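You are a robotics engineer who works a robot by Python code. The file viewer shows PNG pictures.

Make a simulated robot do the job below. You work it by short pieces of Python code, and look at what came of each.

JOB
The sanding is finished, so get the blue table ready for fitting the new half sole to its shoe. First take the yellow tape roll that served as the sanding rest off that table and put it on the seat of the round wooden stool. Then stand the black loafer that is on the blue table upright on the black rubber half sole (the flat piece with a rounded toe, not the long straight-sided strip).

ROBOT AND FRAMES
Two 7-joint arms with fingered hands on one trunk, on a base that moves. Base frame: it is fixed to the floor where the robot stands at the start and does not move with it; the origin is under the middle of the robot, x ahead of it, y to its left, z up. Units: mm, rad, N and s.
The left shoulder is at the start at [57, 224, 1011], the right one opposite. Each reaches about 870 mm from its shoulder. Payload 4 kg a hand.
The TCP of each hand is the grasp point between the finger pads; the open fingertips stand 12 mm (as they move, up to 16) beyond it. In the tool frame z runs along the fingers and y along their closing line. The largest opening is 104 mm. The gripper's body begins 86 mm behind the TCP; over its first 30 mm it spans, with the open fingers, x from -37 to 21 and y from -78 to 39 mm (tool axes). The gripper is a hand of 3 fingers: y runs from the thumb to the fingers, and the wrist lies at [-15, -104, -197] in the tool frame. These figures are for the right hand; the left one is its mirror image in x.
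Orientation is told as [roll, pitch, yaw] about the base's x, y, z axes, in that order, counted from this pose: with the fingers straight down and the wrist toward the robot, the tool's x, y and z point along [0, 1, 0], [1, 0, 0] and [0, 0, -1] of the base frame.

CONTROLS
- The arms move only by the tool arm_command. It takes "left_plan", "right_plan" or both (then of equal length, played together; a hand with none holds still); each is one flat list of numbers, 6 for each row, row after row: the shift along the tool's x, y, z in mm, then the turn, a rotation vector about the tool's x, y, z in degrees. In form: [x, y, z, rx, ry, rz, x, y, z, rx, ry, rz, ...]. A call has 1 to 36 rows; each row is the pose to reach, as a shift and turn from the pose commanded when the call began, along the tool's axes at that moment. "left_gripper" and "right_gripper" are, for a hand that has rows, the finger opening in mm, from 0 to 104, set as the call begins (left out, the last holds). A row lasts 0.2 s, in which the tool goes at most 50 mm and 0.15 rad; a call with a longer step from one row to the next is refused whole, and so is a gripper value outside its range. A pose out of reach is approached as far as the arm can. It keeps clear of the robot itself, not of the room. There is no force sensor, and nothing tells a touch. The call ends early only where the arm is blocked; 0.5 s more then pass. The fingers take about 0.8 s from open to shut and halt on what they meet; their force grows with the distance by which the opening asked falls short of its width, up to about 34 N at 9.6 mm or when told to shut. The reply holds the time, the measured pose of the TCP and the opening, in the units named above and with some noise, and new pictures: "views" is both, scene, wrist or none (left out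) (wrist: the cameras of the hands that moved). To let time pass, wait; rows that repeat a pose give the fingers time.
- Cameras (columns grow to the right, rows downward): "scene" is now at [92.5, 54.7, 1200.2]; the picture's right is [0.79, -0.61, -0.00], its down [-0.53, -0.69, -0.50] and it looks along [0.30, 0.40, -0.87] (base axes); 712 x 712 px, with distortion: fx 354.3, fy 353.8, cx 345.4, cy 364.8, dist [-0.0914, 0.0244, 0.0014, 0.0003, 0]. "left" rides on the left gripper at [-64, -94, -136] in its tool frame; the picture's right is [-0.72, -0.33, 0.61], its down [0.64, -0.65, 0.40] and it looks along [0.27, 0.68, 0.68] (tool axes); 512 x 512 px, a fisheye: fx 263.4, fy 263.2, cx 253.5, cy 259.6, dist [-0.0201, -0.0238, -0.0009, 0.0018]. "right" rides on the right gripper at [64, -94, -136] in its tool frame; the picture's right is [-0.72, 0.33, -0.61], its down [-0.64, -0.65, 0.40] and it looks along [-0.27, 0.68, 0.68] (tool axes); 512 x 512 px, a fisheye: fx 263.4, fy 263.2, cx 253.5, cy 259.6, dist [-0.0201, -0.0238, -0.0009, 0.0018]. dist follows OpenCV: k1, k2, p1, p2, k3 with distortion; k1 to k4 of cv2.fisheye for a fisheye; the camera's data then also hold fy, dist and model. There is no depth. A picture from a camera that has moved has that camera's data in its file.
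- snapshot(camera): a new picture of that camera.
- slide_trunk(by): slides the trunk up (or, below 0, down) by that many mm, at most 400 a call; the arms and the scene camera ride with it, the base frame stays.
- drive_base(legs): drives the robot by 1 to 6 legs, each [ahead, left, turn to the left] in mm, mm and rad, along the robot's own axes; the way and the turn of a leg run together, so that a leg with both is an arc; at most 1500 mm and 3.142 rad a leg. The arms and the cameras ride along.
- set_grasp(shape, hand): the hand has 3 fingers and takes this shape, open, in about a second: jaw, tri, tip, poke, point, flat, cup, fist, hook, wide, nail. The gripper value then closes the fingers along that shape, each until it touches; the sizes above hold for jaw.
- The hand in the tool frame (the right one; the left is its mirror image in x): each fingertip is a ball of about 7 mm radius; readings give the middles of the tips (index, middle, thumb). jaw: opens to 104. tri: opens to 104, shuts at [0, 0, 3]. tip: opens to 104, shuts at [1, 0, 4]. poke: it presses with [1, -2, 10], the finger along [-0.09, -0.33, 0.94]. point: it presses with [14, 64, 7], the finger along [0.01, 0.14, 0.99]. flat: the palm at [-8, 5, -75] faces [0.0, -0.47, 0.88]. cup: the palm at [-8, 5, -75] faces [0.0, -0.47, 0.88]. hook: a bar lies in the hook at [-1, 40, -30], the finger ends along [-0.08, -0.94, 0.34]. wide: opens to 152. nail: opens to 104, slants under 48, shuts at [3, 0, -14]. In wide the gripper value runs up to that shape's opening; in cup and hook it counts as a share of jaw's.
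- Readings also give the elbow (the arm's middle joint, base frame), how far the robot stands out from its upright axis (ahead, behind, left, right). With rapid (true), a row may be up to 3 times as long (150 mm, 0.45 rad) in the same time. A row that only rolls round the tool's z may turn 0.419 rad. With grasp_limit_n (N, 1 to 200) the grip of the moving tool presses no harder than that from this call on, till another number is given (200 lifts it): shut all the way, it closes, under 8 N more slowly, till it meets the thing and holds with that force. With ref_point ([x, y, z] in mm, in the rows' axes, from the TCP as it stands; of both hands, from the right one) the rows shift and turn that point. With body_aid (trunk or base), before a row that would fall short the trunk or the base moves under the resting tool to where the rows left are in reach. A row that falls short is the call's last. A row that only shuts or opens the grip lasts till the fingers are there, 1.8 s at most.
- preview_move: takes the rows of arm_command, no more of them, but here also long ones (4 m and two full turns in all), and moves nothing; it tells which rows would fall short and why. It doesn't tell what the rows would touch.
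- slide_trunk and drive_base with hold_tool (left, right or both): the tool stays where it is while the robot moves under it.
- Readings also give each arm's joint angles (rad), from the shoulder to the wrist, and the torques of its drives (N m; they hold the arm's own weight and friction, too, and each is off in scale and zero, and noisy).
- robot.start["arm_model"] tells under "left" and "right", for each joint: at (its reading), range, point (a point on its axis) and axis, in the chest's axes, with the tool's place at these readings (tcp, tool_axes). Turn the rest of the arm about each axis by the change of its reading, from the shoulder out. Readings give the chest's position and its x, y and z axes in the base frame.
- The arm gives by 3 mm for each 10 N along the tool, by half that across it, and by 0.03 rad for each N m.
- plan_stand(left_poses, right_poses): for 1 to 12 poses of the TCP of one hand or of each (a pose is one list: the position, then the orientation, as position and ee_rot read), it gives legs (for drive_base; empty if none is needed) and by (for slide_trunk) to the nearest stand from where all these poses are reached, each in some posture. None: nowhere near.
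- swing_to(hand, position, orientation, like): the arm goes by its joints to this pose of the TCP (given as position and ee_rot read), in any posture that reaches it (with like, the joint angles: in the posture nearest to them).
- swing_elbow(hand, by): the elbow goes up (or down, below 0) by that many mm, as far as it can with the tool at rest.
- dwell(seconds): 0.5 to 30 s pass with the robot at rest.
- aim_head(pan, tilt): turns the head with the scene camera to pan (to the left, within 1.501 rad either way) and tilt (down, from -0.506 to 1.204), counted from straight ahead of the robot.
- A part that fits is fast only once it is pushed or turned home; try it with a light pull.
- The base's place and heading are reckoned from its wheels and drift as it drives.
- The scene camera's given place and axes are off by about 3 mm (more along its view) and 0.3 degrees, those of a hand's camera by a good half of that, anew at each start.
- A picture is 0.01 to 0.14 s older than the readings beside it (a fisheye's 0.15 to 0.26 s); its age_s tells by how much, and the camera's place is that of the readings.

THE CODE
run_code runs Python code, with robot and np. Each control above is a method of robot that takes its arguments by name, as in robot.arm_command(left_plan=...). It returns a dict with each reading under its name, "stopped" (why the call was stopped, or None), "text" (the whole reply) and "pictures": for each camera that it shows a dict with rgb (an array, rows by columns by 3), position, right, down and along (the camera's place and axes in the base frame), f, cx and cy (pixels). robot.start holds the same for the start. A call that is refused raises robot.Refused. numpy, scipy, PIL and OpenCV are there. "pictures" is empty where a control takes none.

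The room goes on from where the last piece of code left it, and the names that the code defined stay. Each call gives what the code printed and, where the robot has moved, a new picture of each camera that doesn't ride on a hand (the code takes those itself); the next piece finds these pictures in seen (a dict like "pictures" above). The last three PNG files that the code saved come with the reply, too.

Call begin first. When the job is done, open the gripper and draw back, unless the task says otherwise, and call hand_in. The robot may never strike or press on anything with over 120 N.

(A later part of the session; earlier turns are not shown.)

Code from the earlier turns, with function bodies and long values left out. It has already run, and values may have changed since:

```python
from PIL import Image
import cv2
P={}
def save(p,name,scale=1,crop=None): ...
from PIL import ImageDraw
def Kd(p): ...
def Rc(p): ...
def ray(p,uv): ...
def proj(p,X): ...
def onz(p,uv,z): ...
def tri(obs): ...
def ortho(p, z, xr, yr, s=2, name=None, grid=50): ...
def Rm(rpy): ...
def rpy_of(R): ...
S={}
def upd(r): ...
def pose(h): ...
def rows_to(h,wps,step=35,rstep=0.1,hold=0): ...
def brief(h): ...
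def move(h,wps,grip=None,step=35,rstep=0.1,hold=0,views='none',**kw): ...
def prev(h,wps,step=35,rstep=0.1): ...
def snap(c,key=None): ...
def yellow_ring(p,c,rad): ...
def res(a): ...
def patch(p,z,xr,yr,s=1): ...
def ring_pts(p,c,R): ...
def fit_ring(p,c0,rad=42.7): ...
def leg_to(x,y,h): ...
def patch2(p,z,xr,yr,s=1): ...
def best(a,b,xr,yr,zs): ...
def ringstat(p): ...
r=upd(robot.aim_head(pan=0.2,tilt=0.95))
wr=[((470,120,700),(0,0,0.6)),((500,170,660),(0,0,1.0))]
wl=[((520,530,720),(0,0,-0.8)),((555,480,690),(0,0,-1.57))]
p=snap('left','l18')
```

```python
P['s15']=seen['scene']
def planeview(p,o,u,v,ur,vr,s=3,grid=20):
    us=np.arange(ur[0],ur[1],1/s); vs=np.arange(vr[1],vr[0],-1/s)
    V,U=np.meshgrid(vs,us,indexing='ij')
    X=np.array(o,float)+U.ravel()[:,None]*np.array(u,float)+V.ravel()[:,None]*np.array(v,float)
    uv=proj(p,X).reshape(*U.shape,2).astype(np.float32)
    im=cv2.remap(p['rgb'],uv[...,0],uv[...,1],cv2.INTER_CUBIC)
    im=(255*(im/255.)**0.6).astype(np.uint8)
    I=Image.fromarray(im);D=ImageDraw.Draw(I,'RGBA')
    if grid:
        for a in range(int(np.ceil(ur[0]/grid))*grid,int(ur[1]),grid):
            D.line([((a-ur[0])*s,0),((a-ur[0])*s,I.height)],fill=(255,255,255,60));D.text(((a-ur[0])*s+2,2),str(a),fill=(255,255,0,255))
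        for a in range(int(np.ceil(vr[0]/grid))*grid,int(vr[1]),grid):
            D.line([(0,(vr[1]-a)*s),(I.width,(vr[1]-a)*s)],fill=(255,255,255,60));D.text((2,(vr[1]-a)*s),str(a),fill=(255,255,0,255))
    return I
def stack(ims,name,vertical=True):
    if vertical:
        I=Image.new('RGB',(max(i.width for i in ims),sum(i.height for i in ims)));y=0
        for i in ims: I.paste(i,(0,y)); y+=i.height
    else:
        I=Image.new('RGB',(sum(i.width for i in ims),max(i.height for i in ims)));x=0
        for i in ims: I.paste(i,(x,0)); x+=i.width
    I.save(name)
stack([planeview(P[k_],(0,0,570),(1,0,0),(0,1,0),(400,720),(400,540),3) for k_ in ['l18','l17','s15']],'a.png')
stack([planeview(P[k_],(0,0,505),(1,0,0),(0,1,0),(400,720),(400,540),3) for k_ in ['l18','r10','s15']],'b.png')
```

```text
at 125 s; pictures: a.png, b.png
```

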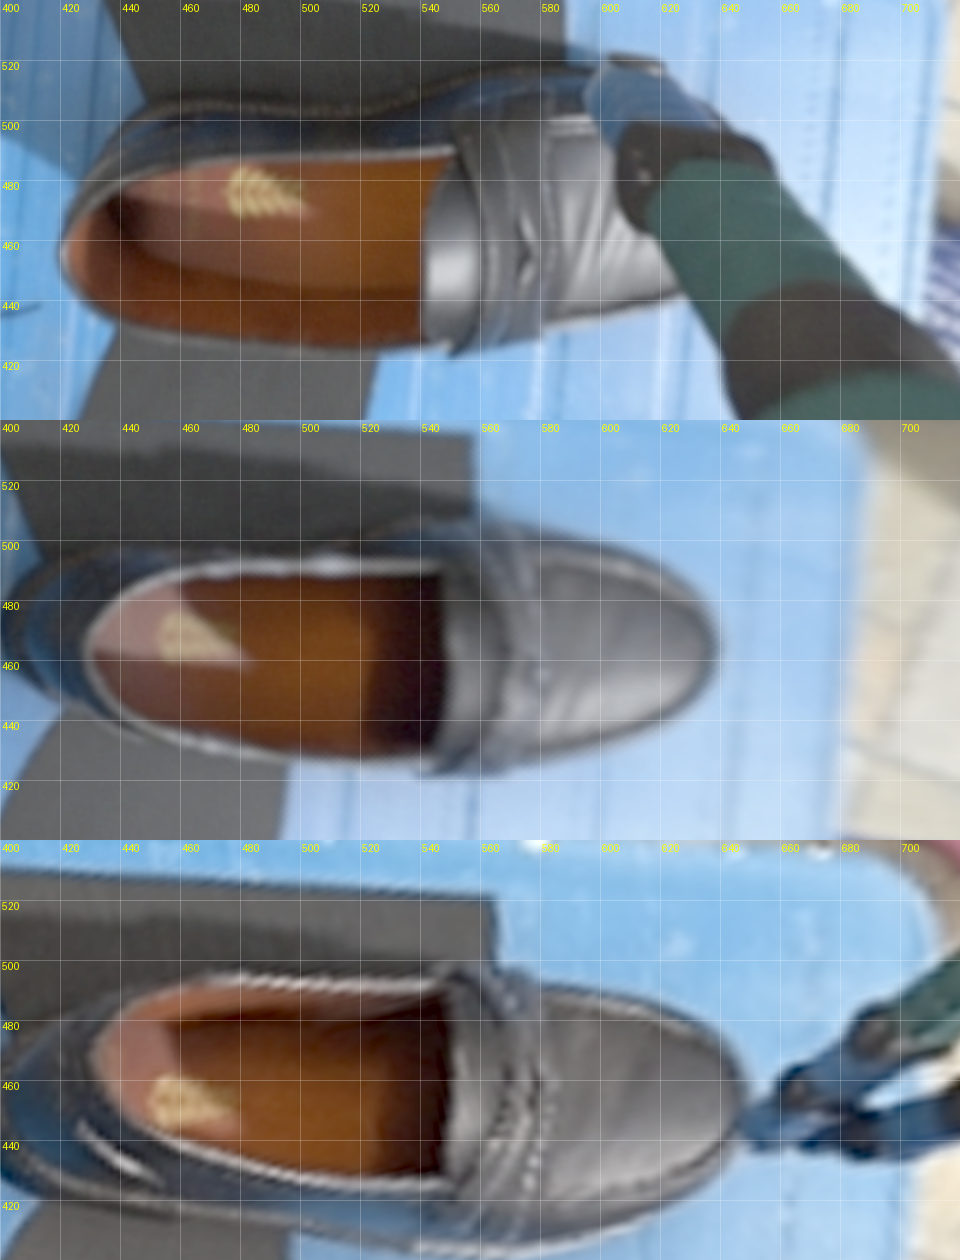

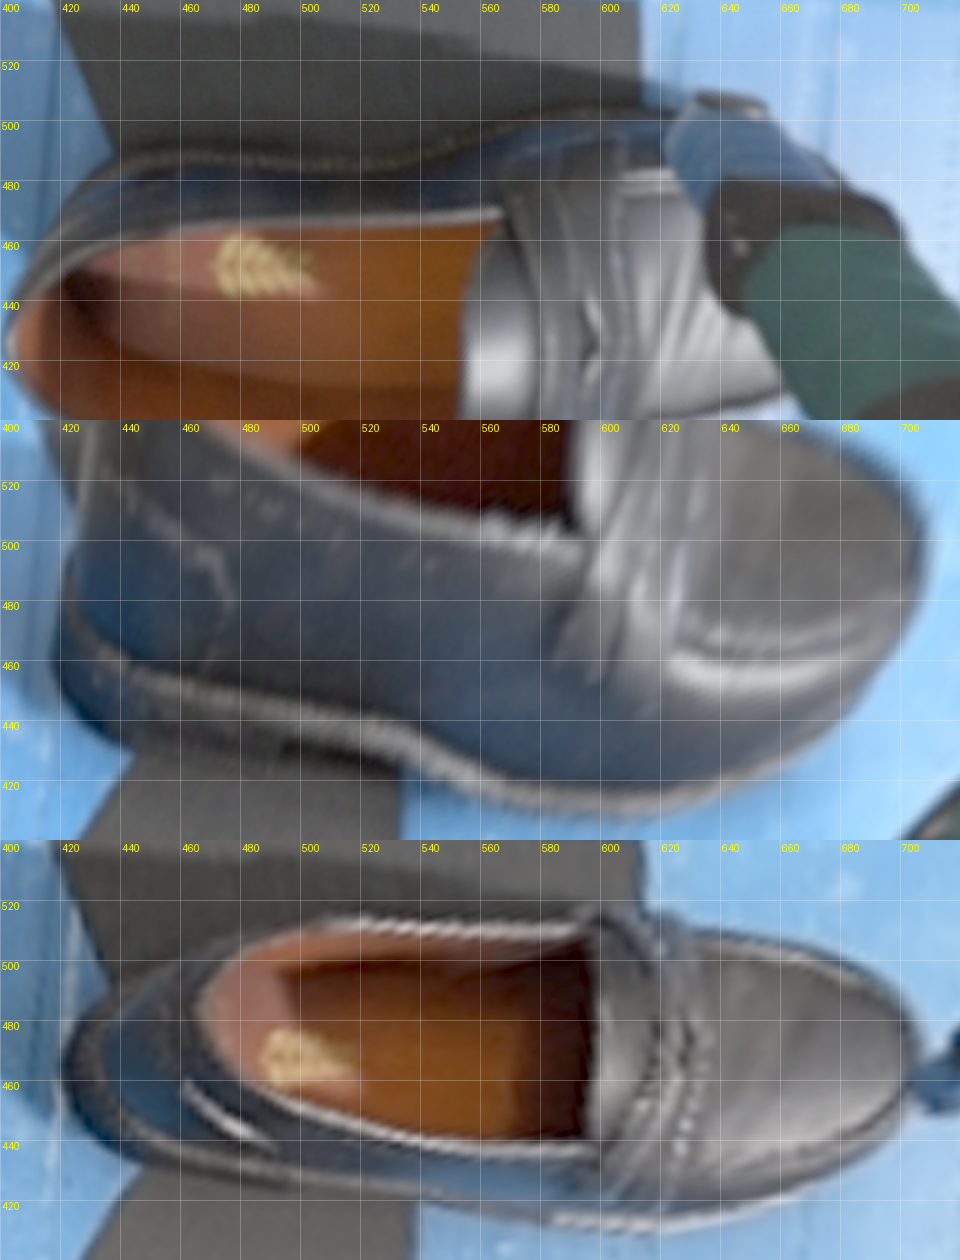

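```python
move('right',[((500,270,600),(0,0,1.1))],hold=3)
p=snap('right','r11'); save(p,'b.png',2)
stack([planeview(P['r10'],(0,428,0),(1,0,0),(0,0,1),(400,720),(480,620),3),planeview(P['r11'],(0,428,0),(1,0,0),(0,0,1),(400,720),(480,620),3),planeview(P['r11'],(0,459,0),(1,0,0),(0,0,1),(400,720),(480,620),3)],'a.png')
```

```text
right pos [497.1, 269.8, 598.6] rot [0.003, -0.005, 1.098] gap 103.7 elbow [248.9, -69.2, 815.4] q [0.679, 0.632, -0.902, 1.635, 1.052, -0.932, -0.223] chest [-40.4, 298.6, 1005.4] stopped None
at 127 s; pictures: scene, b.png, a.png
```

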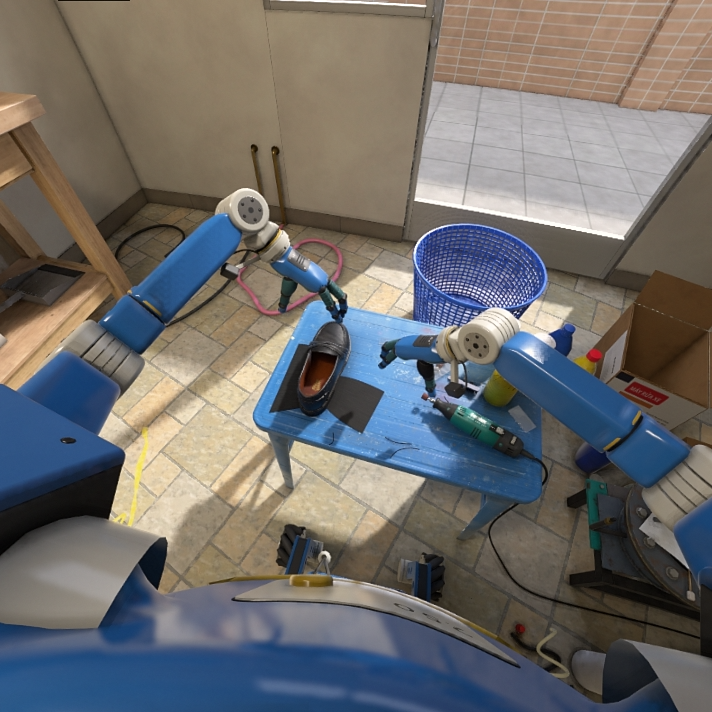

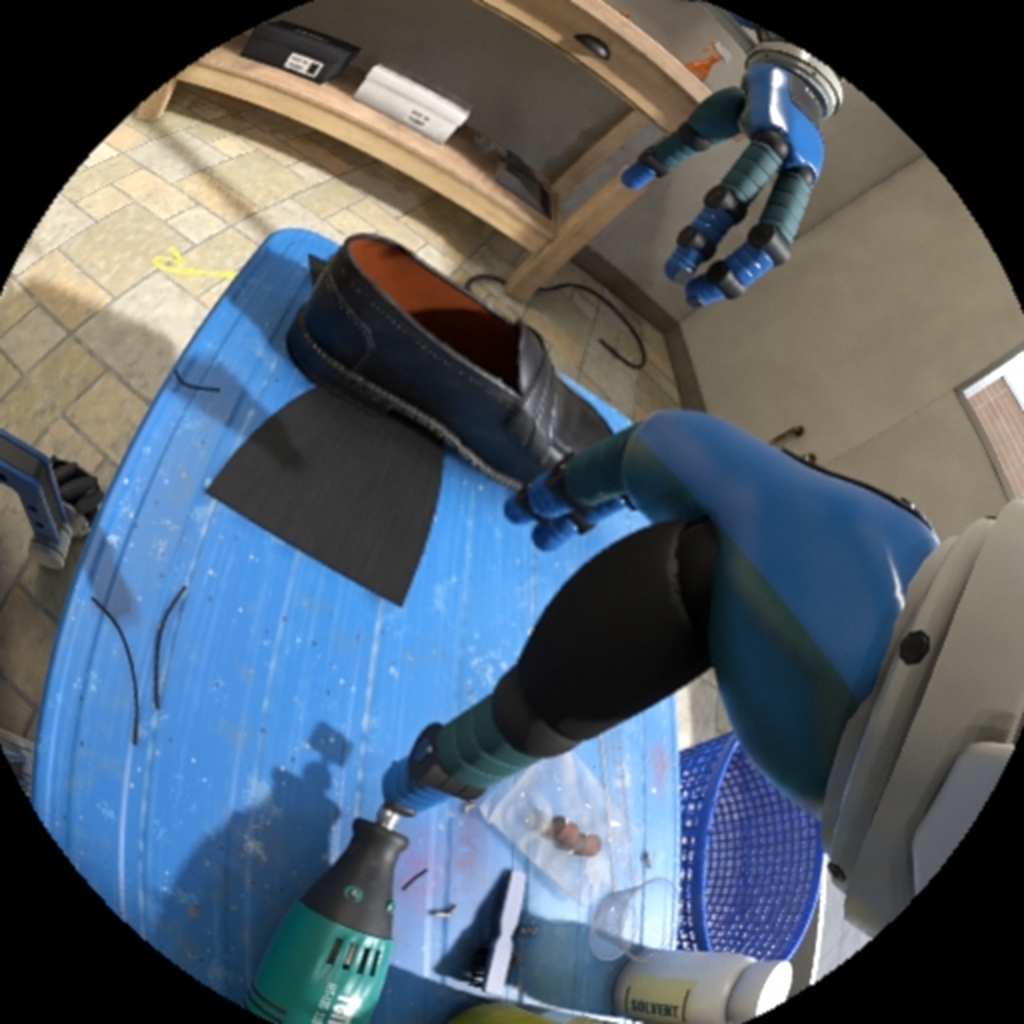

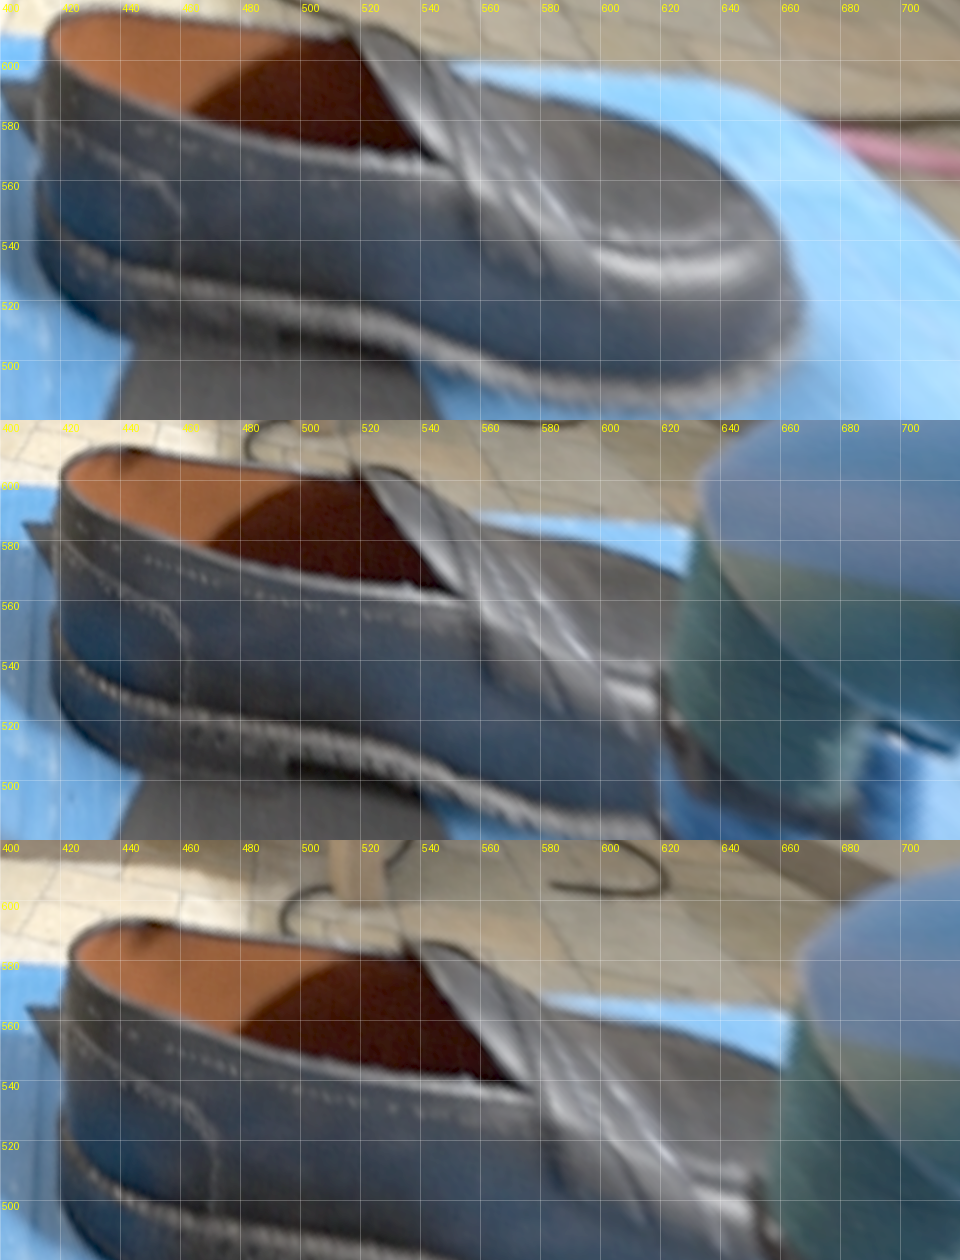

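```python
move('right',[((470,200,660),(0,0,1.1)),((440,140,690),(0,0,1.0))],hold=1)
YS=-np.pi/2-0.03
move('left',[((546,459,610),(0,0,YS))],step=20,hold=2)
print(S['left_fingertips'])
p=snap('left','l19'); save(p,'b.png',2)
stack([planeview(P['l19'],(0,0,565),(1,0,0),(0,1,0),(400,720),(400,540),3),planeview(P['l19'],(0,0,512),(1,0,0),(0,1,0),(400,720),(400,540),3)],'a.png')
```

```text
right pos [442.0, 141.7, 691.4] rot [-0.003, -0.001, 1.0] gap 103.7 elbow [176.5, -187.5, 884.7] q [0.508, 1.079, -0.674, 2.068, 1.227, -0.995, -0.127] chest [-40.1, 297.9, 1006.2] stopped None
left pos [545.4, 460.7, 609.1] rot [-0.005, 0.001, -1.602] gap 99.5 elbow [254.0, 665.2, 818.8] q [0.675, 0.59, -0.513, 1.213, 1.426, -1.398, -1.264] chest [-39.0, 297.5, 1006.0] stopped None
[[-6.4, 57.0, 2.9], [11.0, 59.6, 4.1], [-0.5, -58.9, 2.2]]
at 130 s; pictures: scene, b.png, a.png
```

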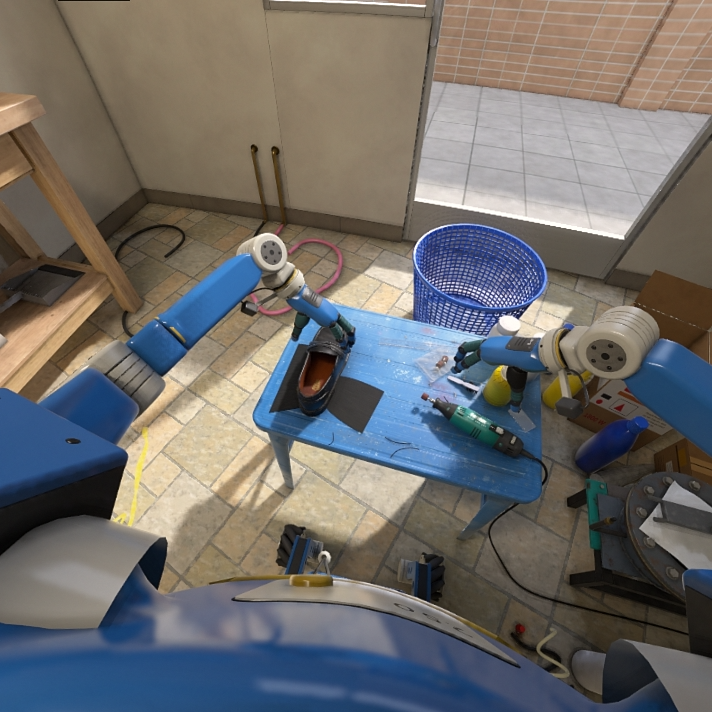

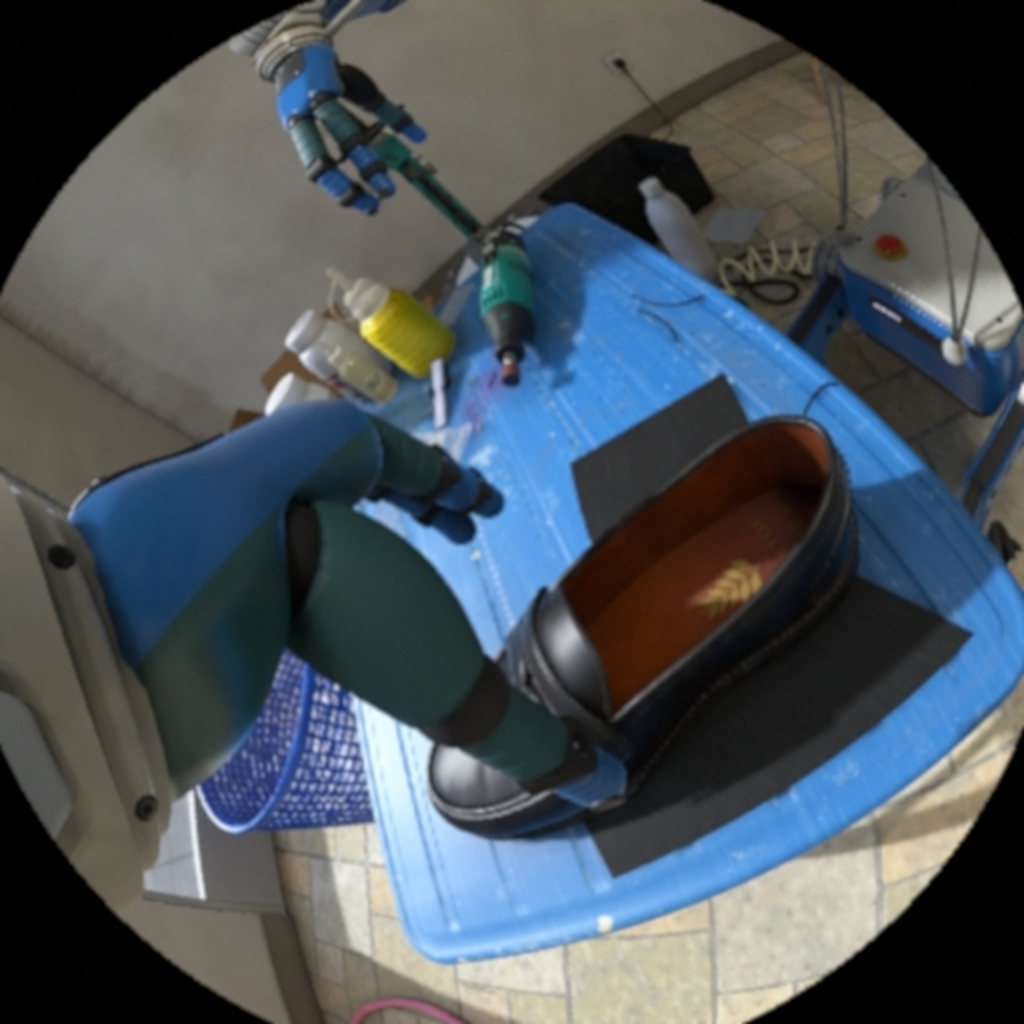

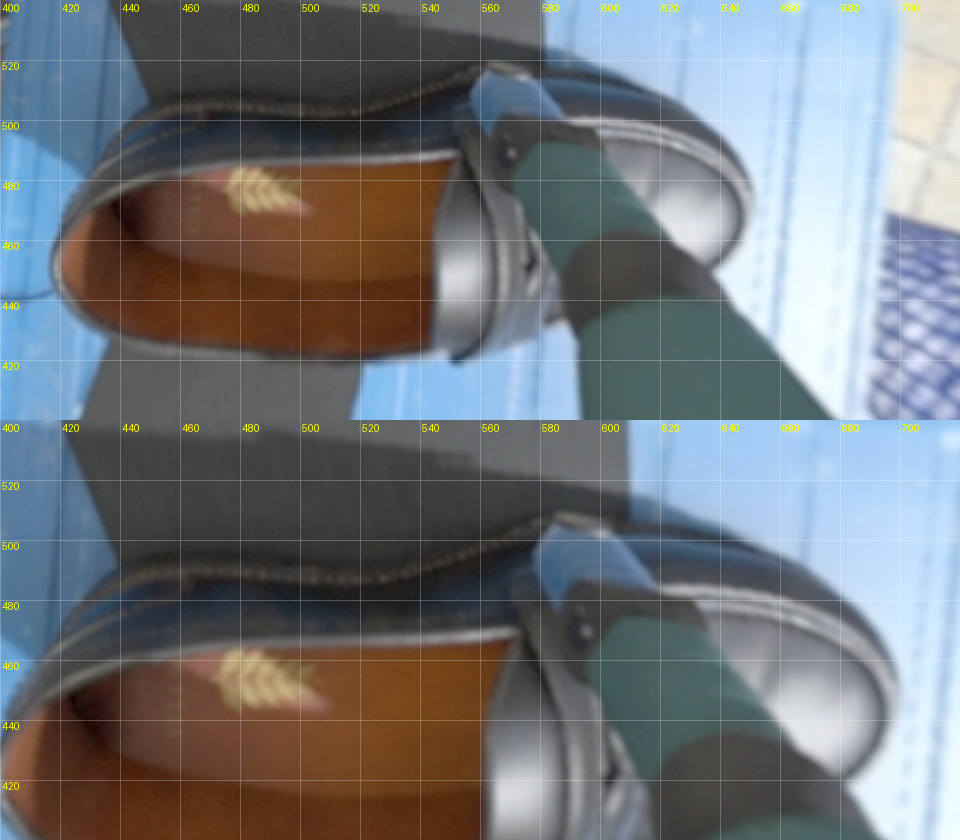

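```python
move('left',[((545,457.5,585),(0,0,YS)),((545,457.5,540),None)],step=12,hold=2)
print(S['left_fingertips'])
p=snap('left','l20'); save(p,'a.png',2)
p=snap('right','r12'); save(p,'b.png',4,(100,60,340,260))
```

```text
left pos [544.0, 456.2, 540.4] rot [0.005, 0.004, -1.601] gap 99.5 elbow [254.4, 638.5, 802.0] q [0.656, 0.504, -0.541, 1.031, 1.393, -1.3, -1.414] chest [-39.1, 297.4, 1006.0] stopped None
[[-6.4, 57.0, 2.9], [11.0, 59.6, 4.1], [-0.5, -58.9, 2.2]]
at 132 s; pictures: scene, a.png, b.png
```

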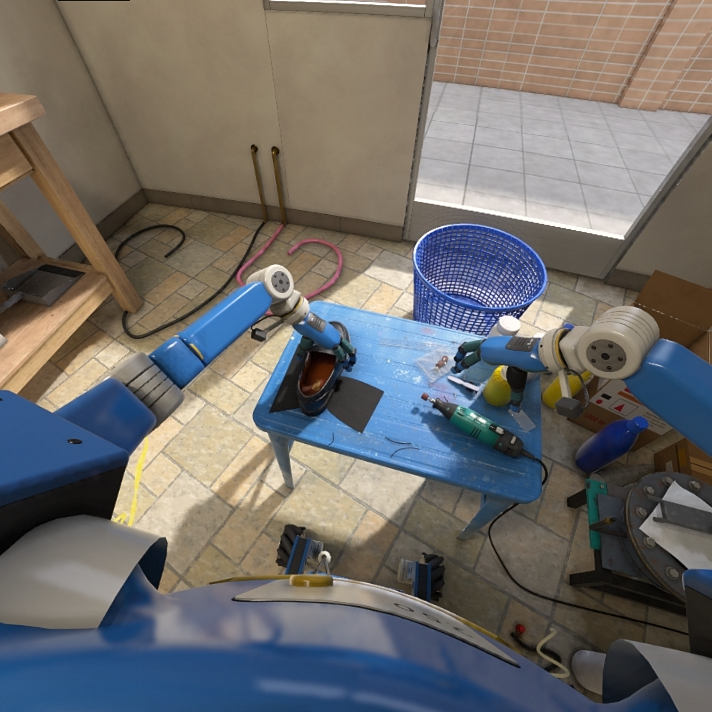

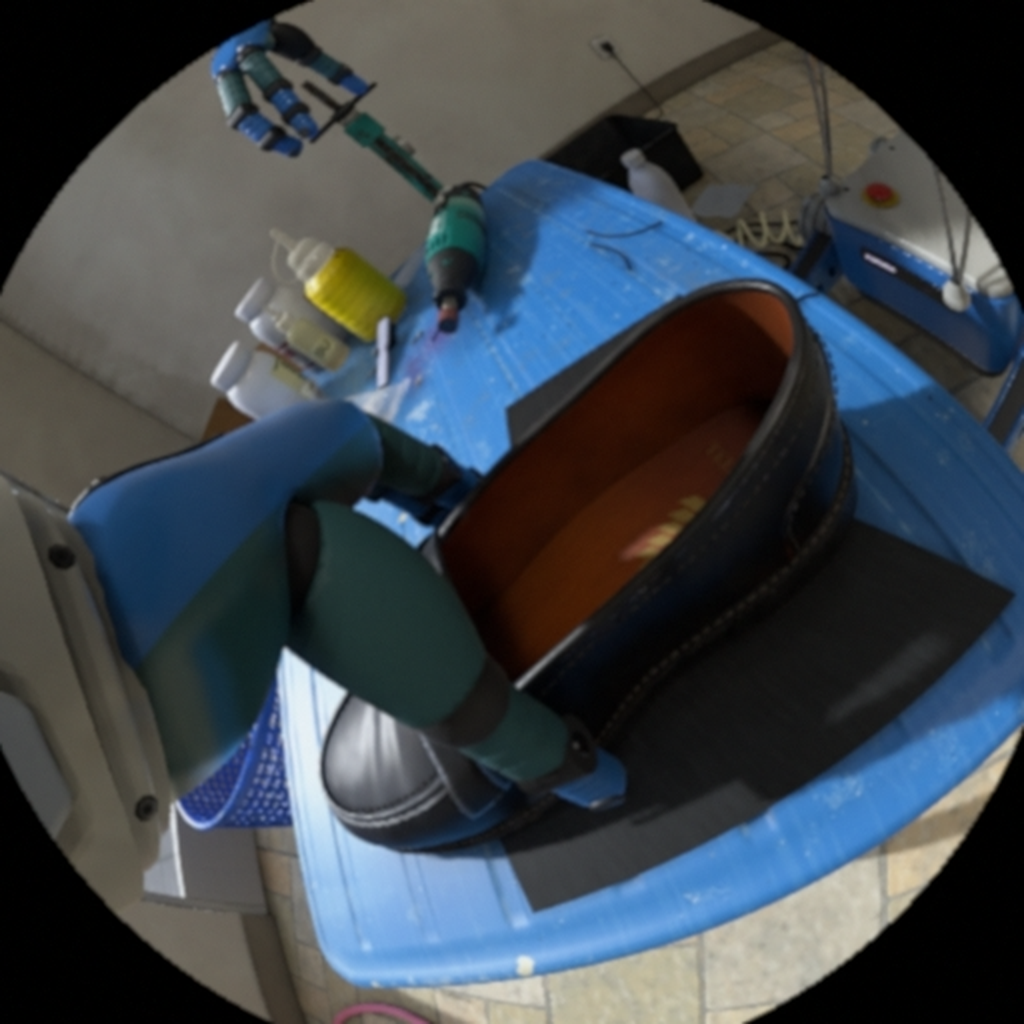

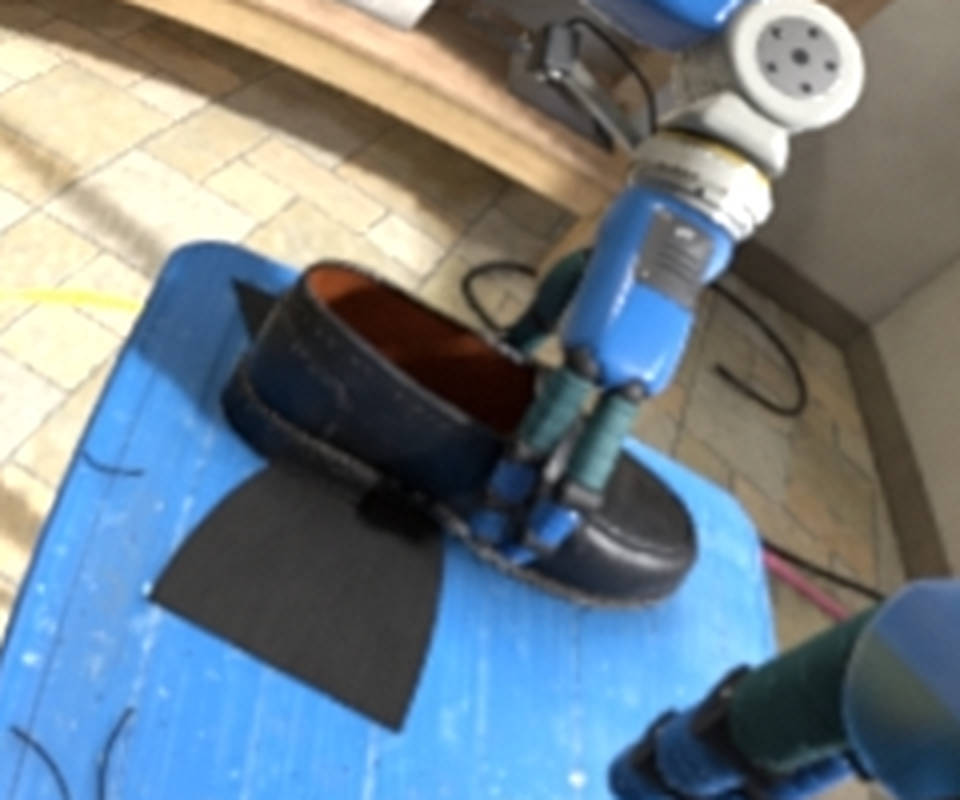

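```python
upd(robot.arm_command(left_plan=[0,0,0,0,0,0]*2,left_gripper=80,grasp_limit_n=25)); brief('left'); print(S['left_fingertips'])
upd(robot.arm_command(left_plan=[0,0,0,0,0,0]*3,left_gripper=45,grasp_limit_n=25)); brief('left'); print(S['left_fingertips'])
upd(robot.dwell(seconds=0.5)); brief('left'); print(S['left_fingertips'],S['left_joint torques'])
p=snap('left','l21'); save(p,'a.png',2)
G0=pose('left')
move('left',[(G0[0]+[0,0,14],None)],step=4,hold=3); print(S['left_fingertips'],S['left_joint torques'])
p=snap('left','l22'); save(p,'b.png',2)
p=snap('right','r13'); save(p,'c.png',4,(100,60,340,260))
```

```text
left pos [543.5, 456.6, 539.9] rot [0.003, 0.004, -1.599] gap 79.5 elbow [254.5, 639.7, 798.7] q [0.654, 0.506, -0.541, 1.031, 1.393, -1.3, -1.414] chest [-39.0, 297.4, 1006.0] stopped None
[[-5.4, 47.2, 3.8], [11.5, 47.7, 2.6], [0.1, -49.5, 3.2]]
left pos [544.6, 455.1, 540.4] rot [0.003, 0.004, -1.601] gap 73.9 elbow [256.6, 640.0, 802.6] q [0.656, 0.503, -0.541, 1.028, 1.391, -1.3, -1.414] chest [-39.0, 298.1, 1004.7] stopped None
[[-5.9, 41.8, 3.8], [10.9, 44.5, 3.7], [0.6, -43.0, 3.7]]
left pos [544.5, 455.3, 540.3] rot [0.003, 0.004, -1.599] gap 73.9 elbow [256.6, 640.0, 802.6] q [0.656, 0.503, -0.541, 1.03, 1.391, -1.3, -1.414] chest [-39.1, 298.1, 1004.7] stopped None
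[[-5.9, 41.8, 3.8], [10.9, 44.5, 3.7], [0.6, -43.0, 3.7]] [18.59, 8.29, 5.76, 7.91, 0.98, 0.04, 0.09]
left pos [546.7, 455.5, 553.4] rot [0.003, 0.004, -1.599] gap 74.1 elbow [256.0, 644.6, 805.4] q [0.656, 0.522, -0.534, 1.077, 1.393, -1.321, -1.377] chest [-39.1, 298.1, 1004.7] stopped None
[[-5.9, 41.8, 3.8], [10.9, 44.5, 3.7], [0.4, -42.8, 3.0]] [18.79, 8.71, 6.27, 8.49, 1.03, 0.08, 0.08]
at 138 s; pictures: scene, a.png, b.png, c.png
```

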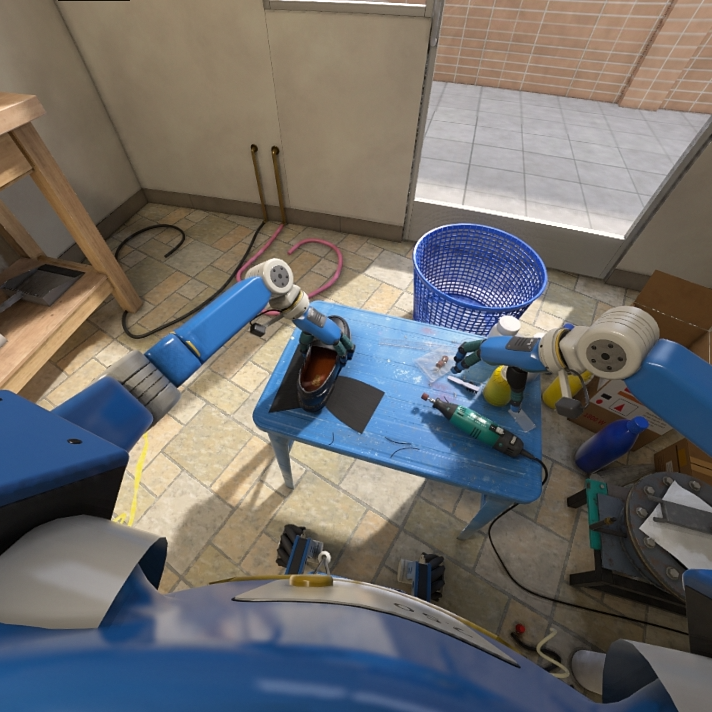

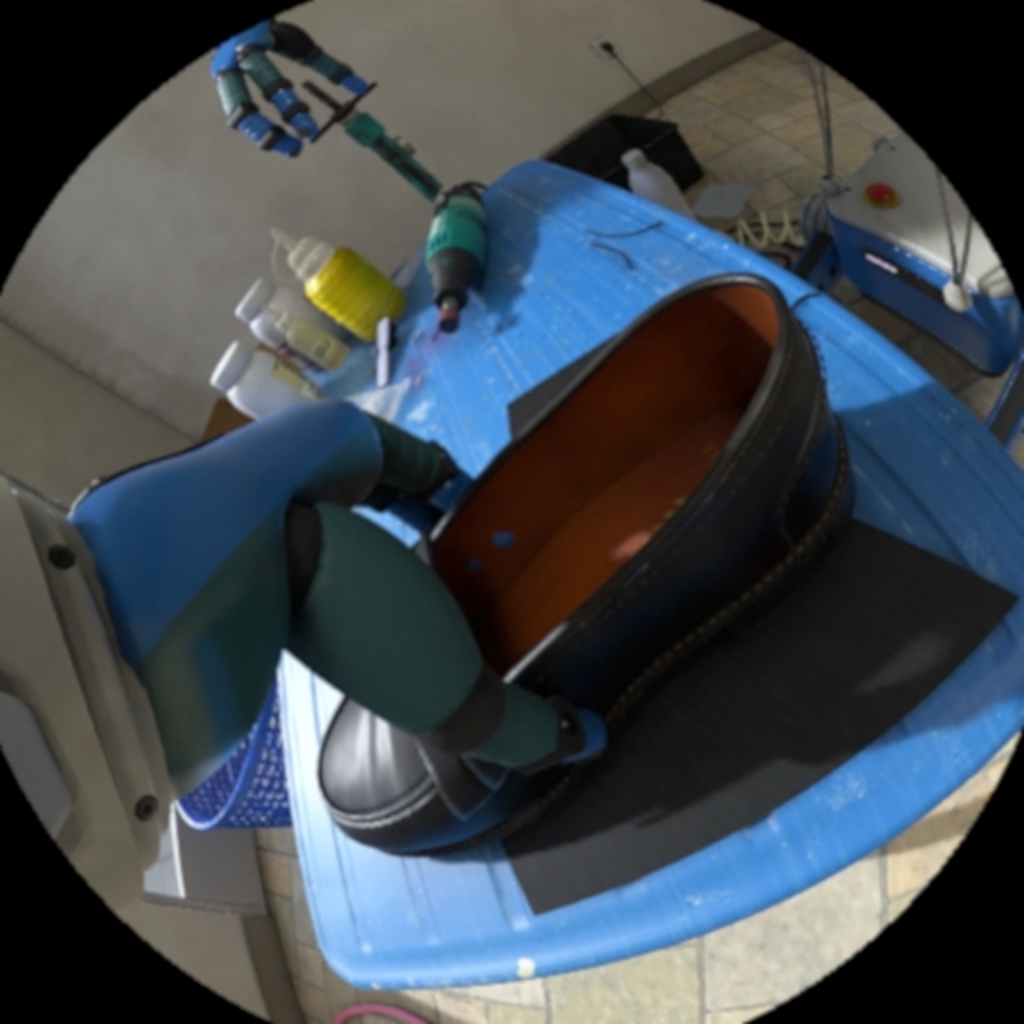

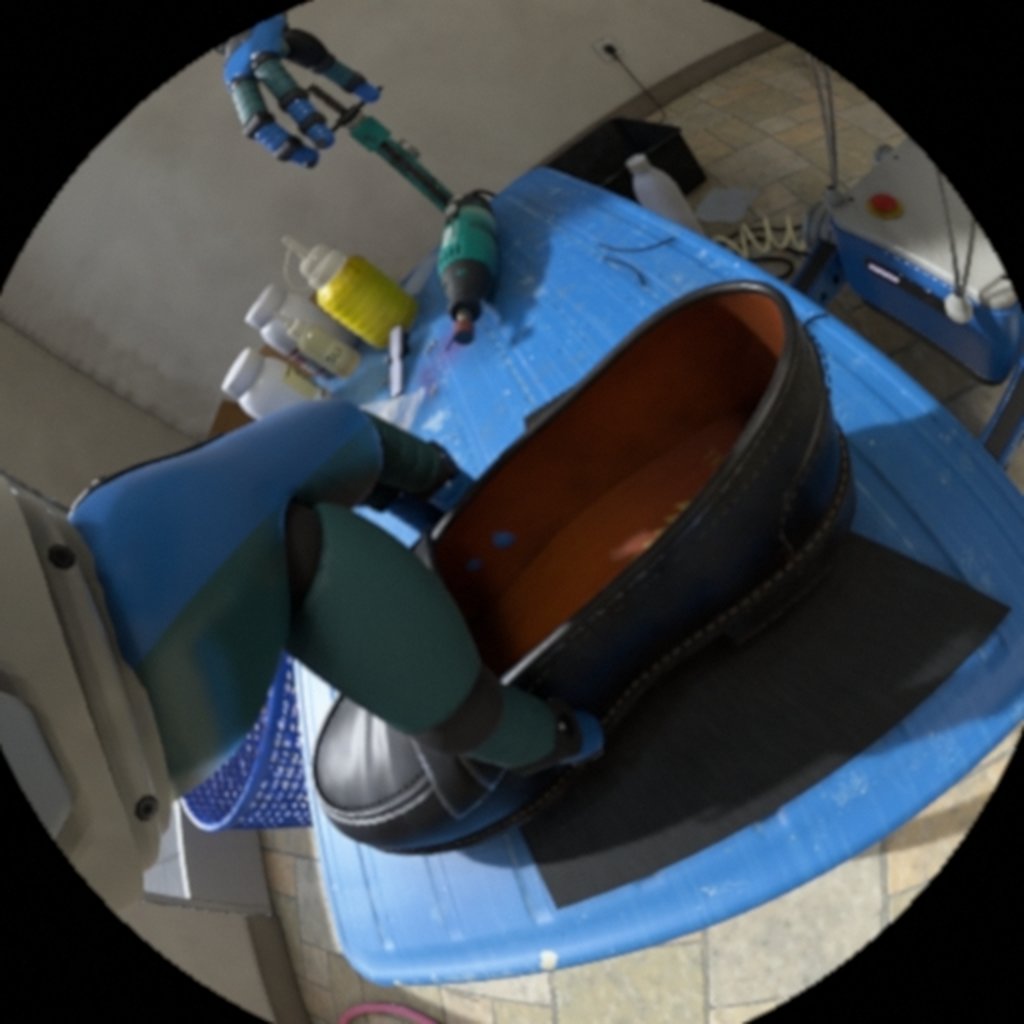

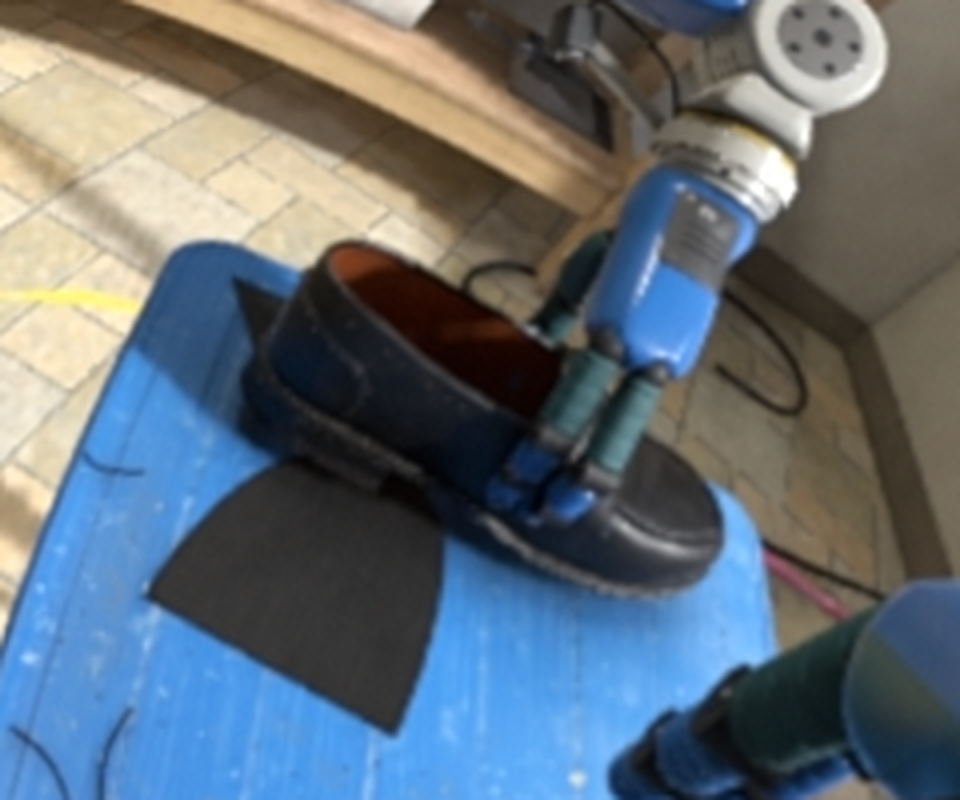

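```python
move('left',[((547,455.5,590),None),((590,455.5,610),None)],step=12,hold=3); print(S['left_fingertips'])
p=snap('left','l23'); save(p,'a.png',2)
p=snap('right','r14'); save(p,'b.png',4,(100,20,380,260))
p=snap('scene','s16')
stack([ortho(P[k_],501,(370,650),(270,600),2.4,None,20) for k_ in ['s16','r14']],'c.png',False)
```

```text
left pos [588.5, 455.2, 610.1] rot [0.003, 0.004, -1.599] gap 74.3 elbow [291.7, 629.1, 838.0] q [0.808, 0.51, -0.511, 0.956, 1.417, -1.403, -1.375] chest [-38.9, 298.1, 1004.7] stopped None
[[-5.9, 41.8, 3.8], [10.9, 44.5, 3.7], [-0.4, -42.5, 4.2]]
at 140 s; pictures: scene, a.png, b.png, c.png
```

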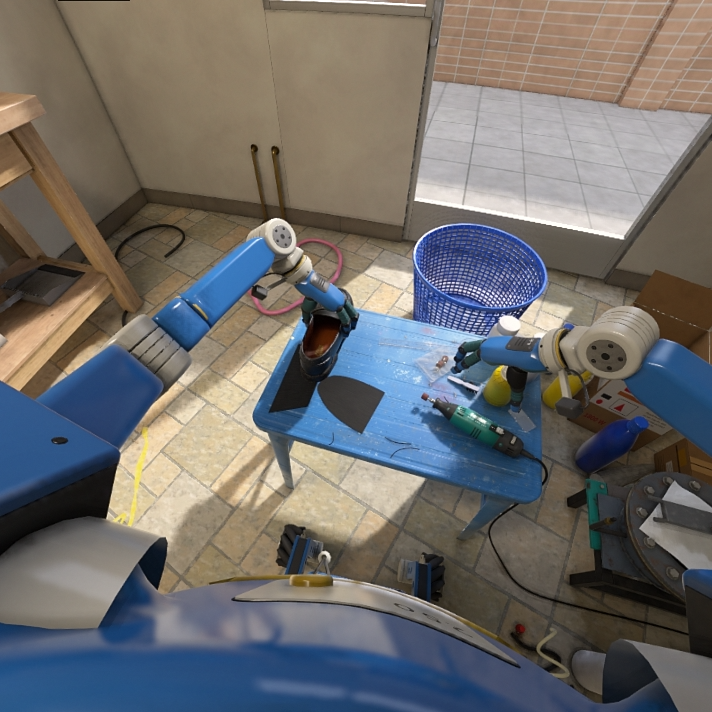

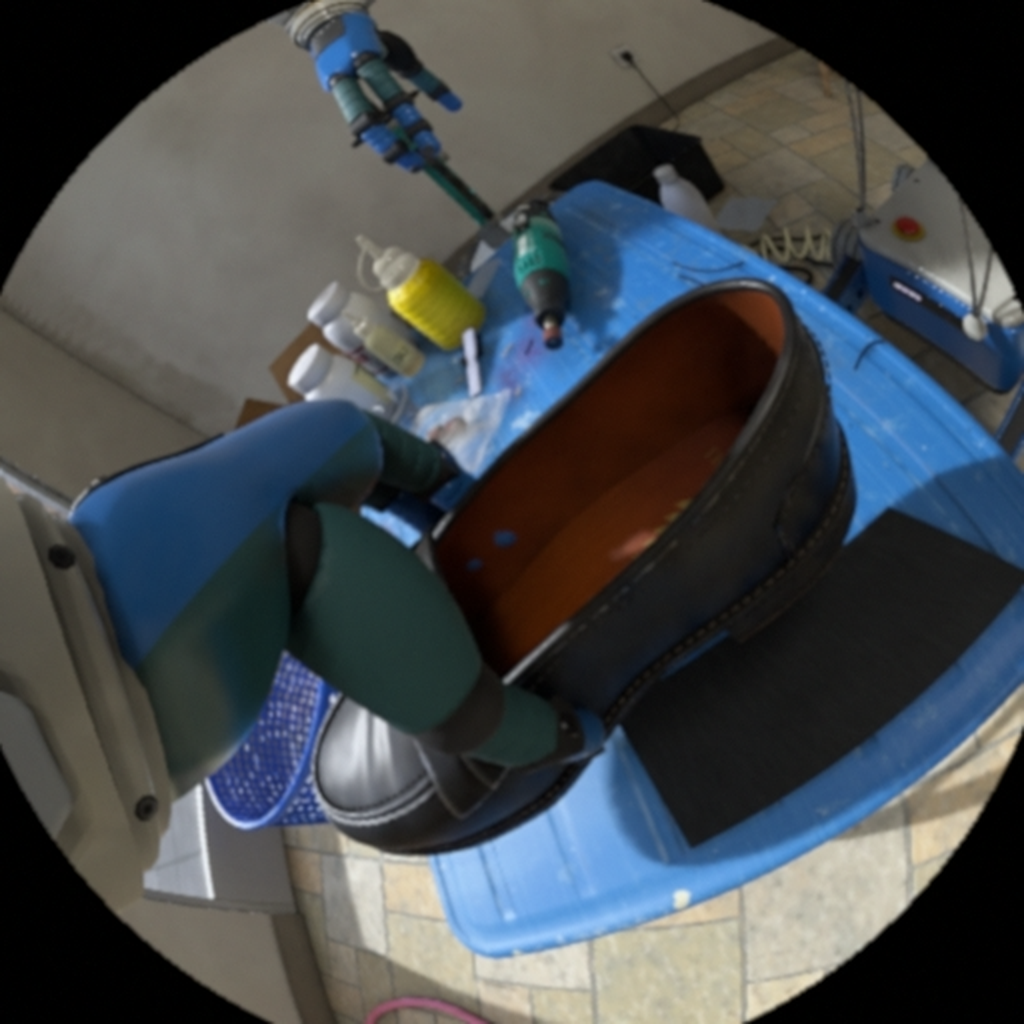

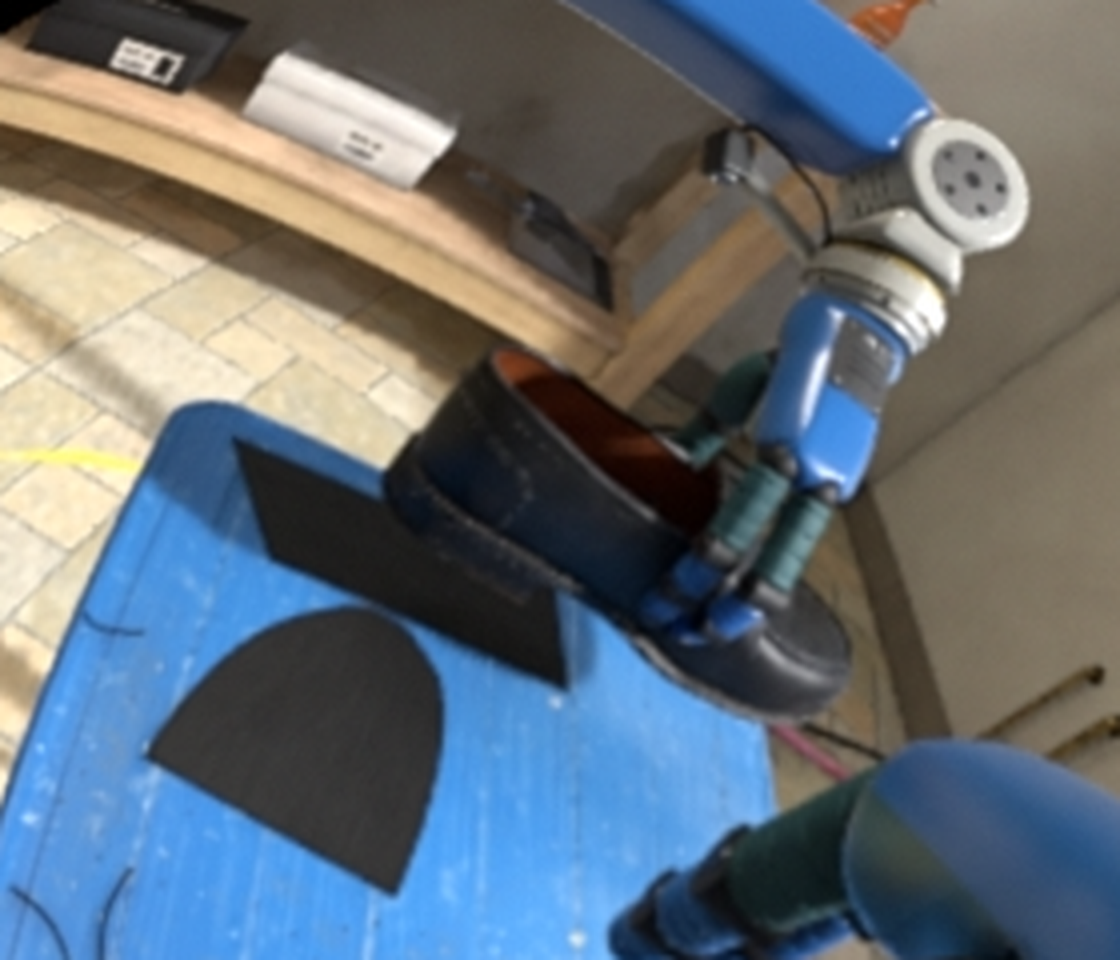

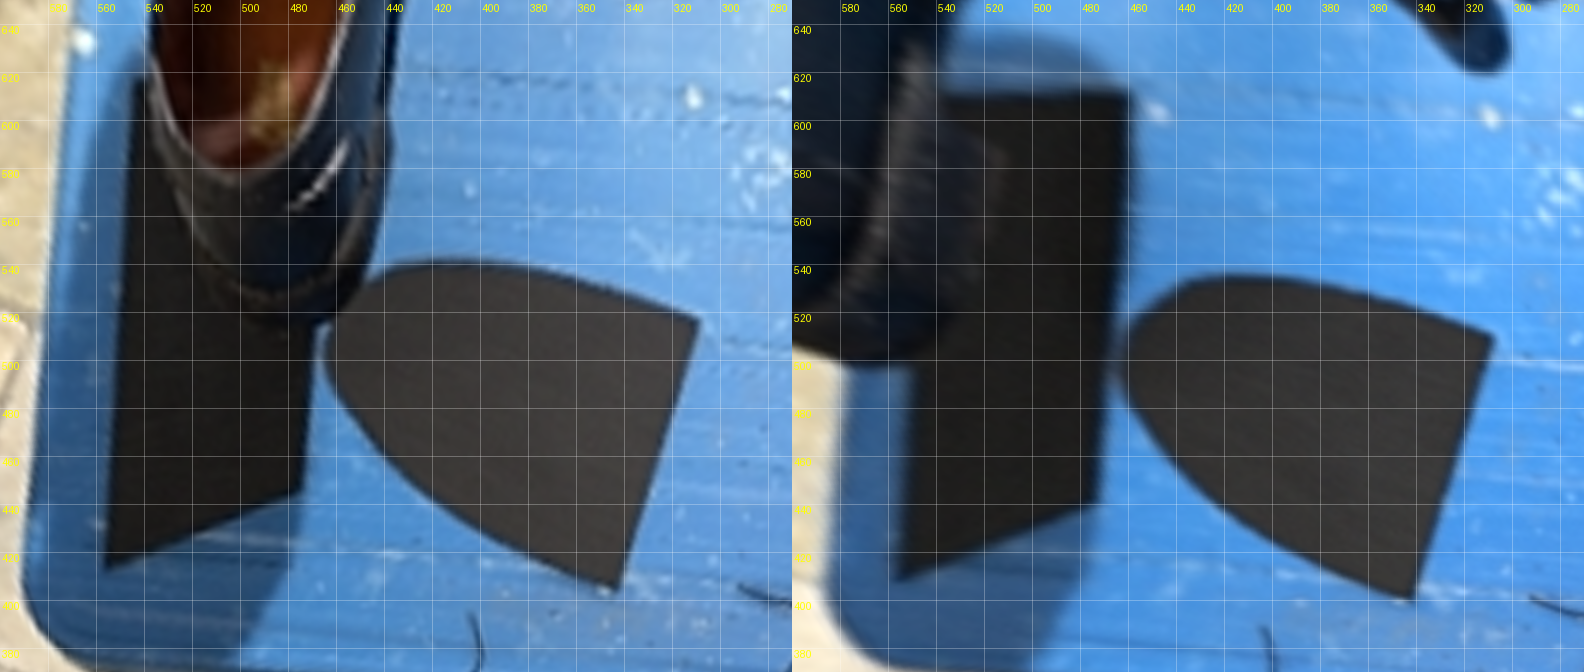

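```python
ax=np.array([np.cos(np.radians(72.5)),np.sin(np.radians(72.5)),0])
T=np.array([456,324.5,0])+61*ax; YT=-1.599+np.radians(73.5)
print(T,YT)
move('left',[((530,430,605),(0,0,-1.0)),(T+[0,0,600],(0,0,YT))],step=15,rstep=0.06,hold=1)
move('left',[(T+[0,0,560],(0,0,YT))],step=8,hold=3); print(S['left_fingertips'],S['left_joint torques'])
p=snap('left','l24'); save(p,'a.png',2)
p=snap('right','r15'); save(p,'b.png',4,(60,60,340,320))
p=snap('scene','s17')
stack([ortho(P[k_],501,(350,620),(230,600),2.2,None,20) for k_ in ['s17','l24']],'c.png',False)
```

```text
[474.34305377 382.676734     0.        ] -0.31618299978416786
left pos [474.4, 386.0, 601.0] rot [-0.001, 0.001, -0.323] gap 74.2 elbow [139.3, 633.7, 723.7] q [0.253, 0.414, -0.536, 1.944, 0.255, -1.306, 0.414] chest [-38.7, 297.0, 1002.7] stopped None
left pos [473.7, 380.5, 561.3] rot [0.0, 0.005, -0.314] gap 69.1 elbow [130.4, 623.8, 714.7] q [0.22, 0.389, -0.571, 1.85, 0.202, -1.199, 0.419] chest [-38.6, 297.2, 1002.7] stopped None
[[-5.9, 41.8, 3.8], [10.9, 44.5, 3.7], [0.6, -44.2, 3.4]] [12.55, 1.15, 4.55, 11.26, -0.24, 0.81, 0.11]
at 147 s; pictures: scene, a.png, b.png, c.png
```

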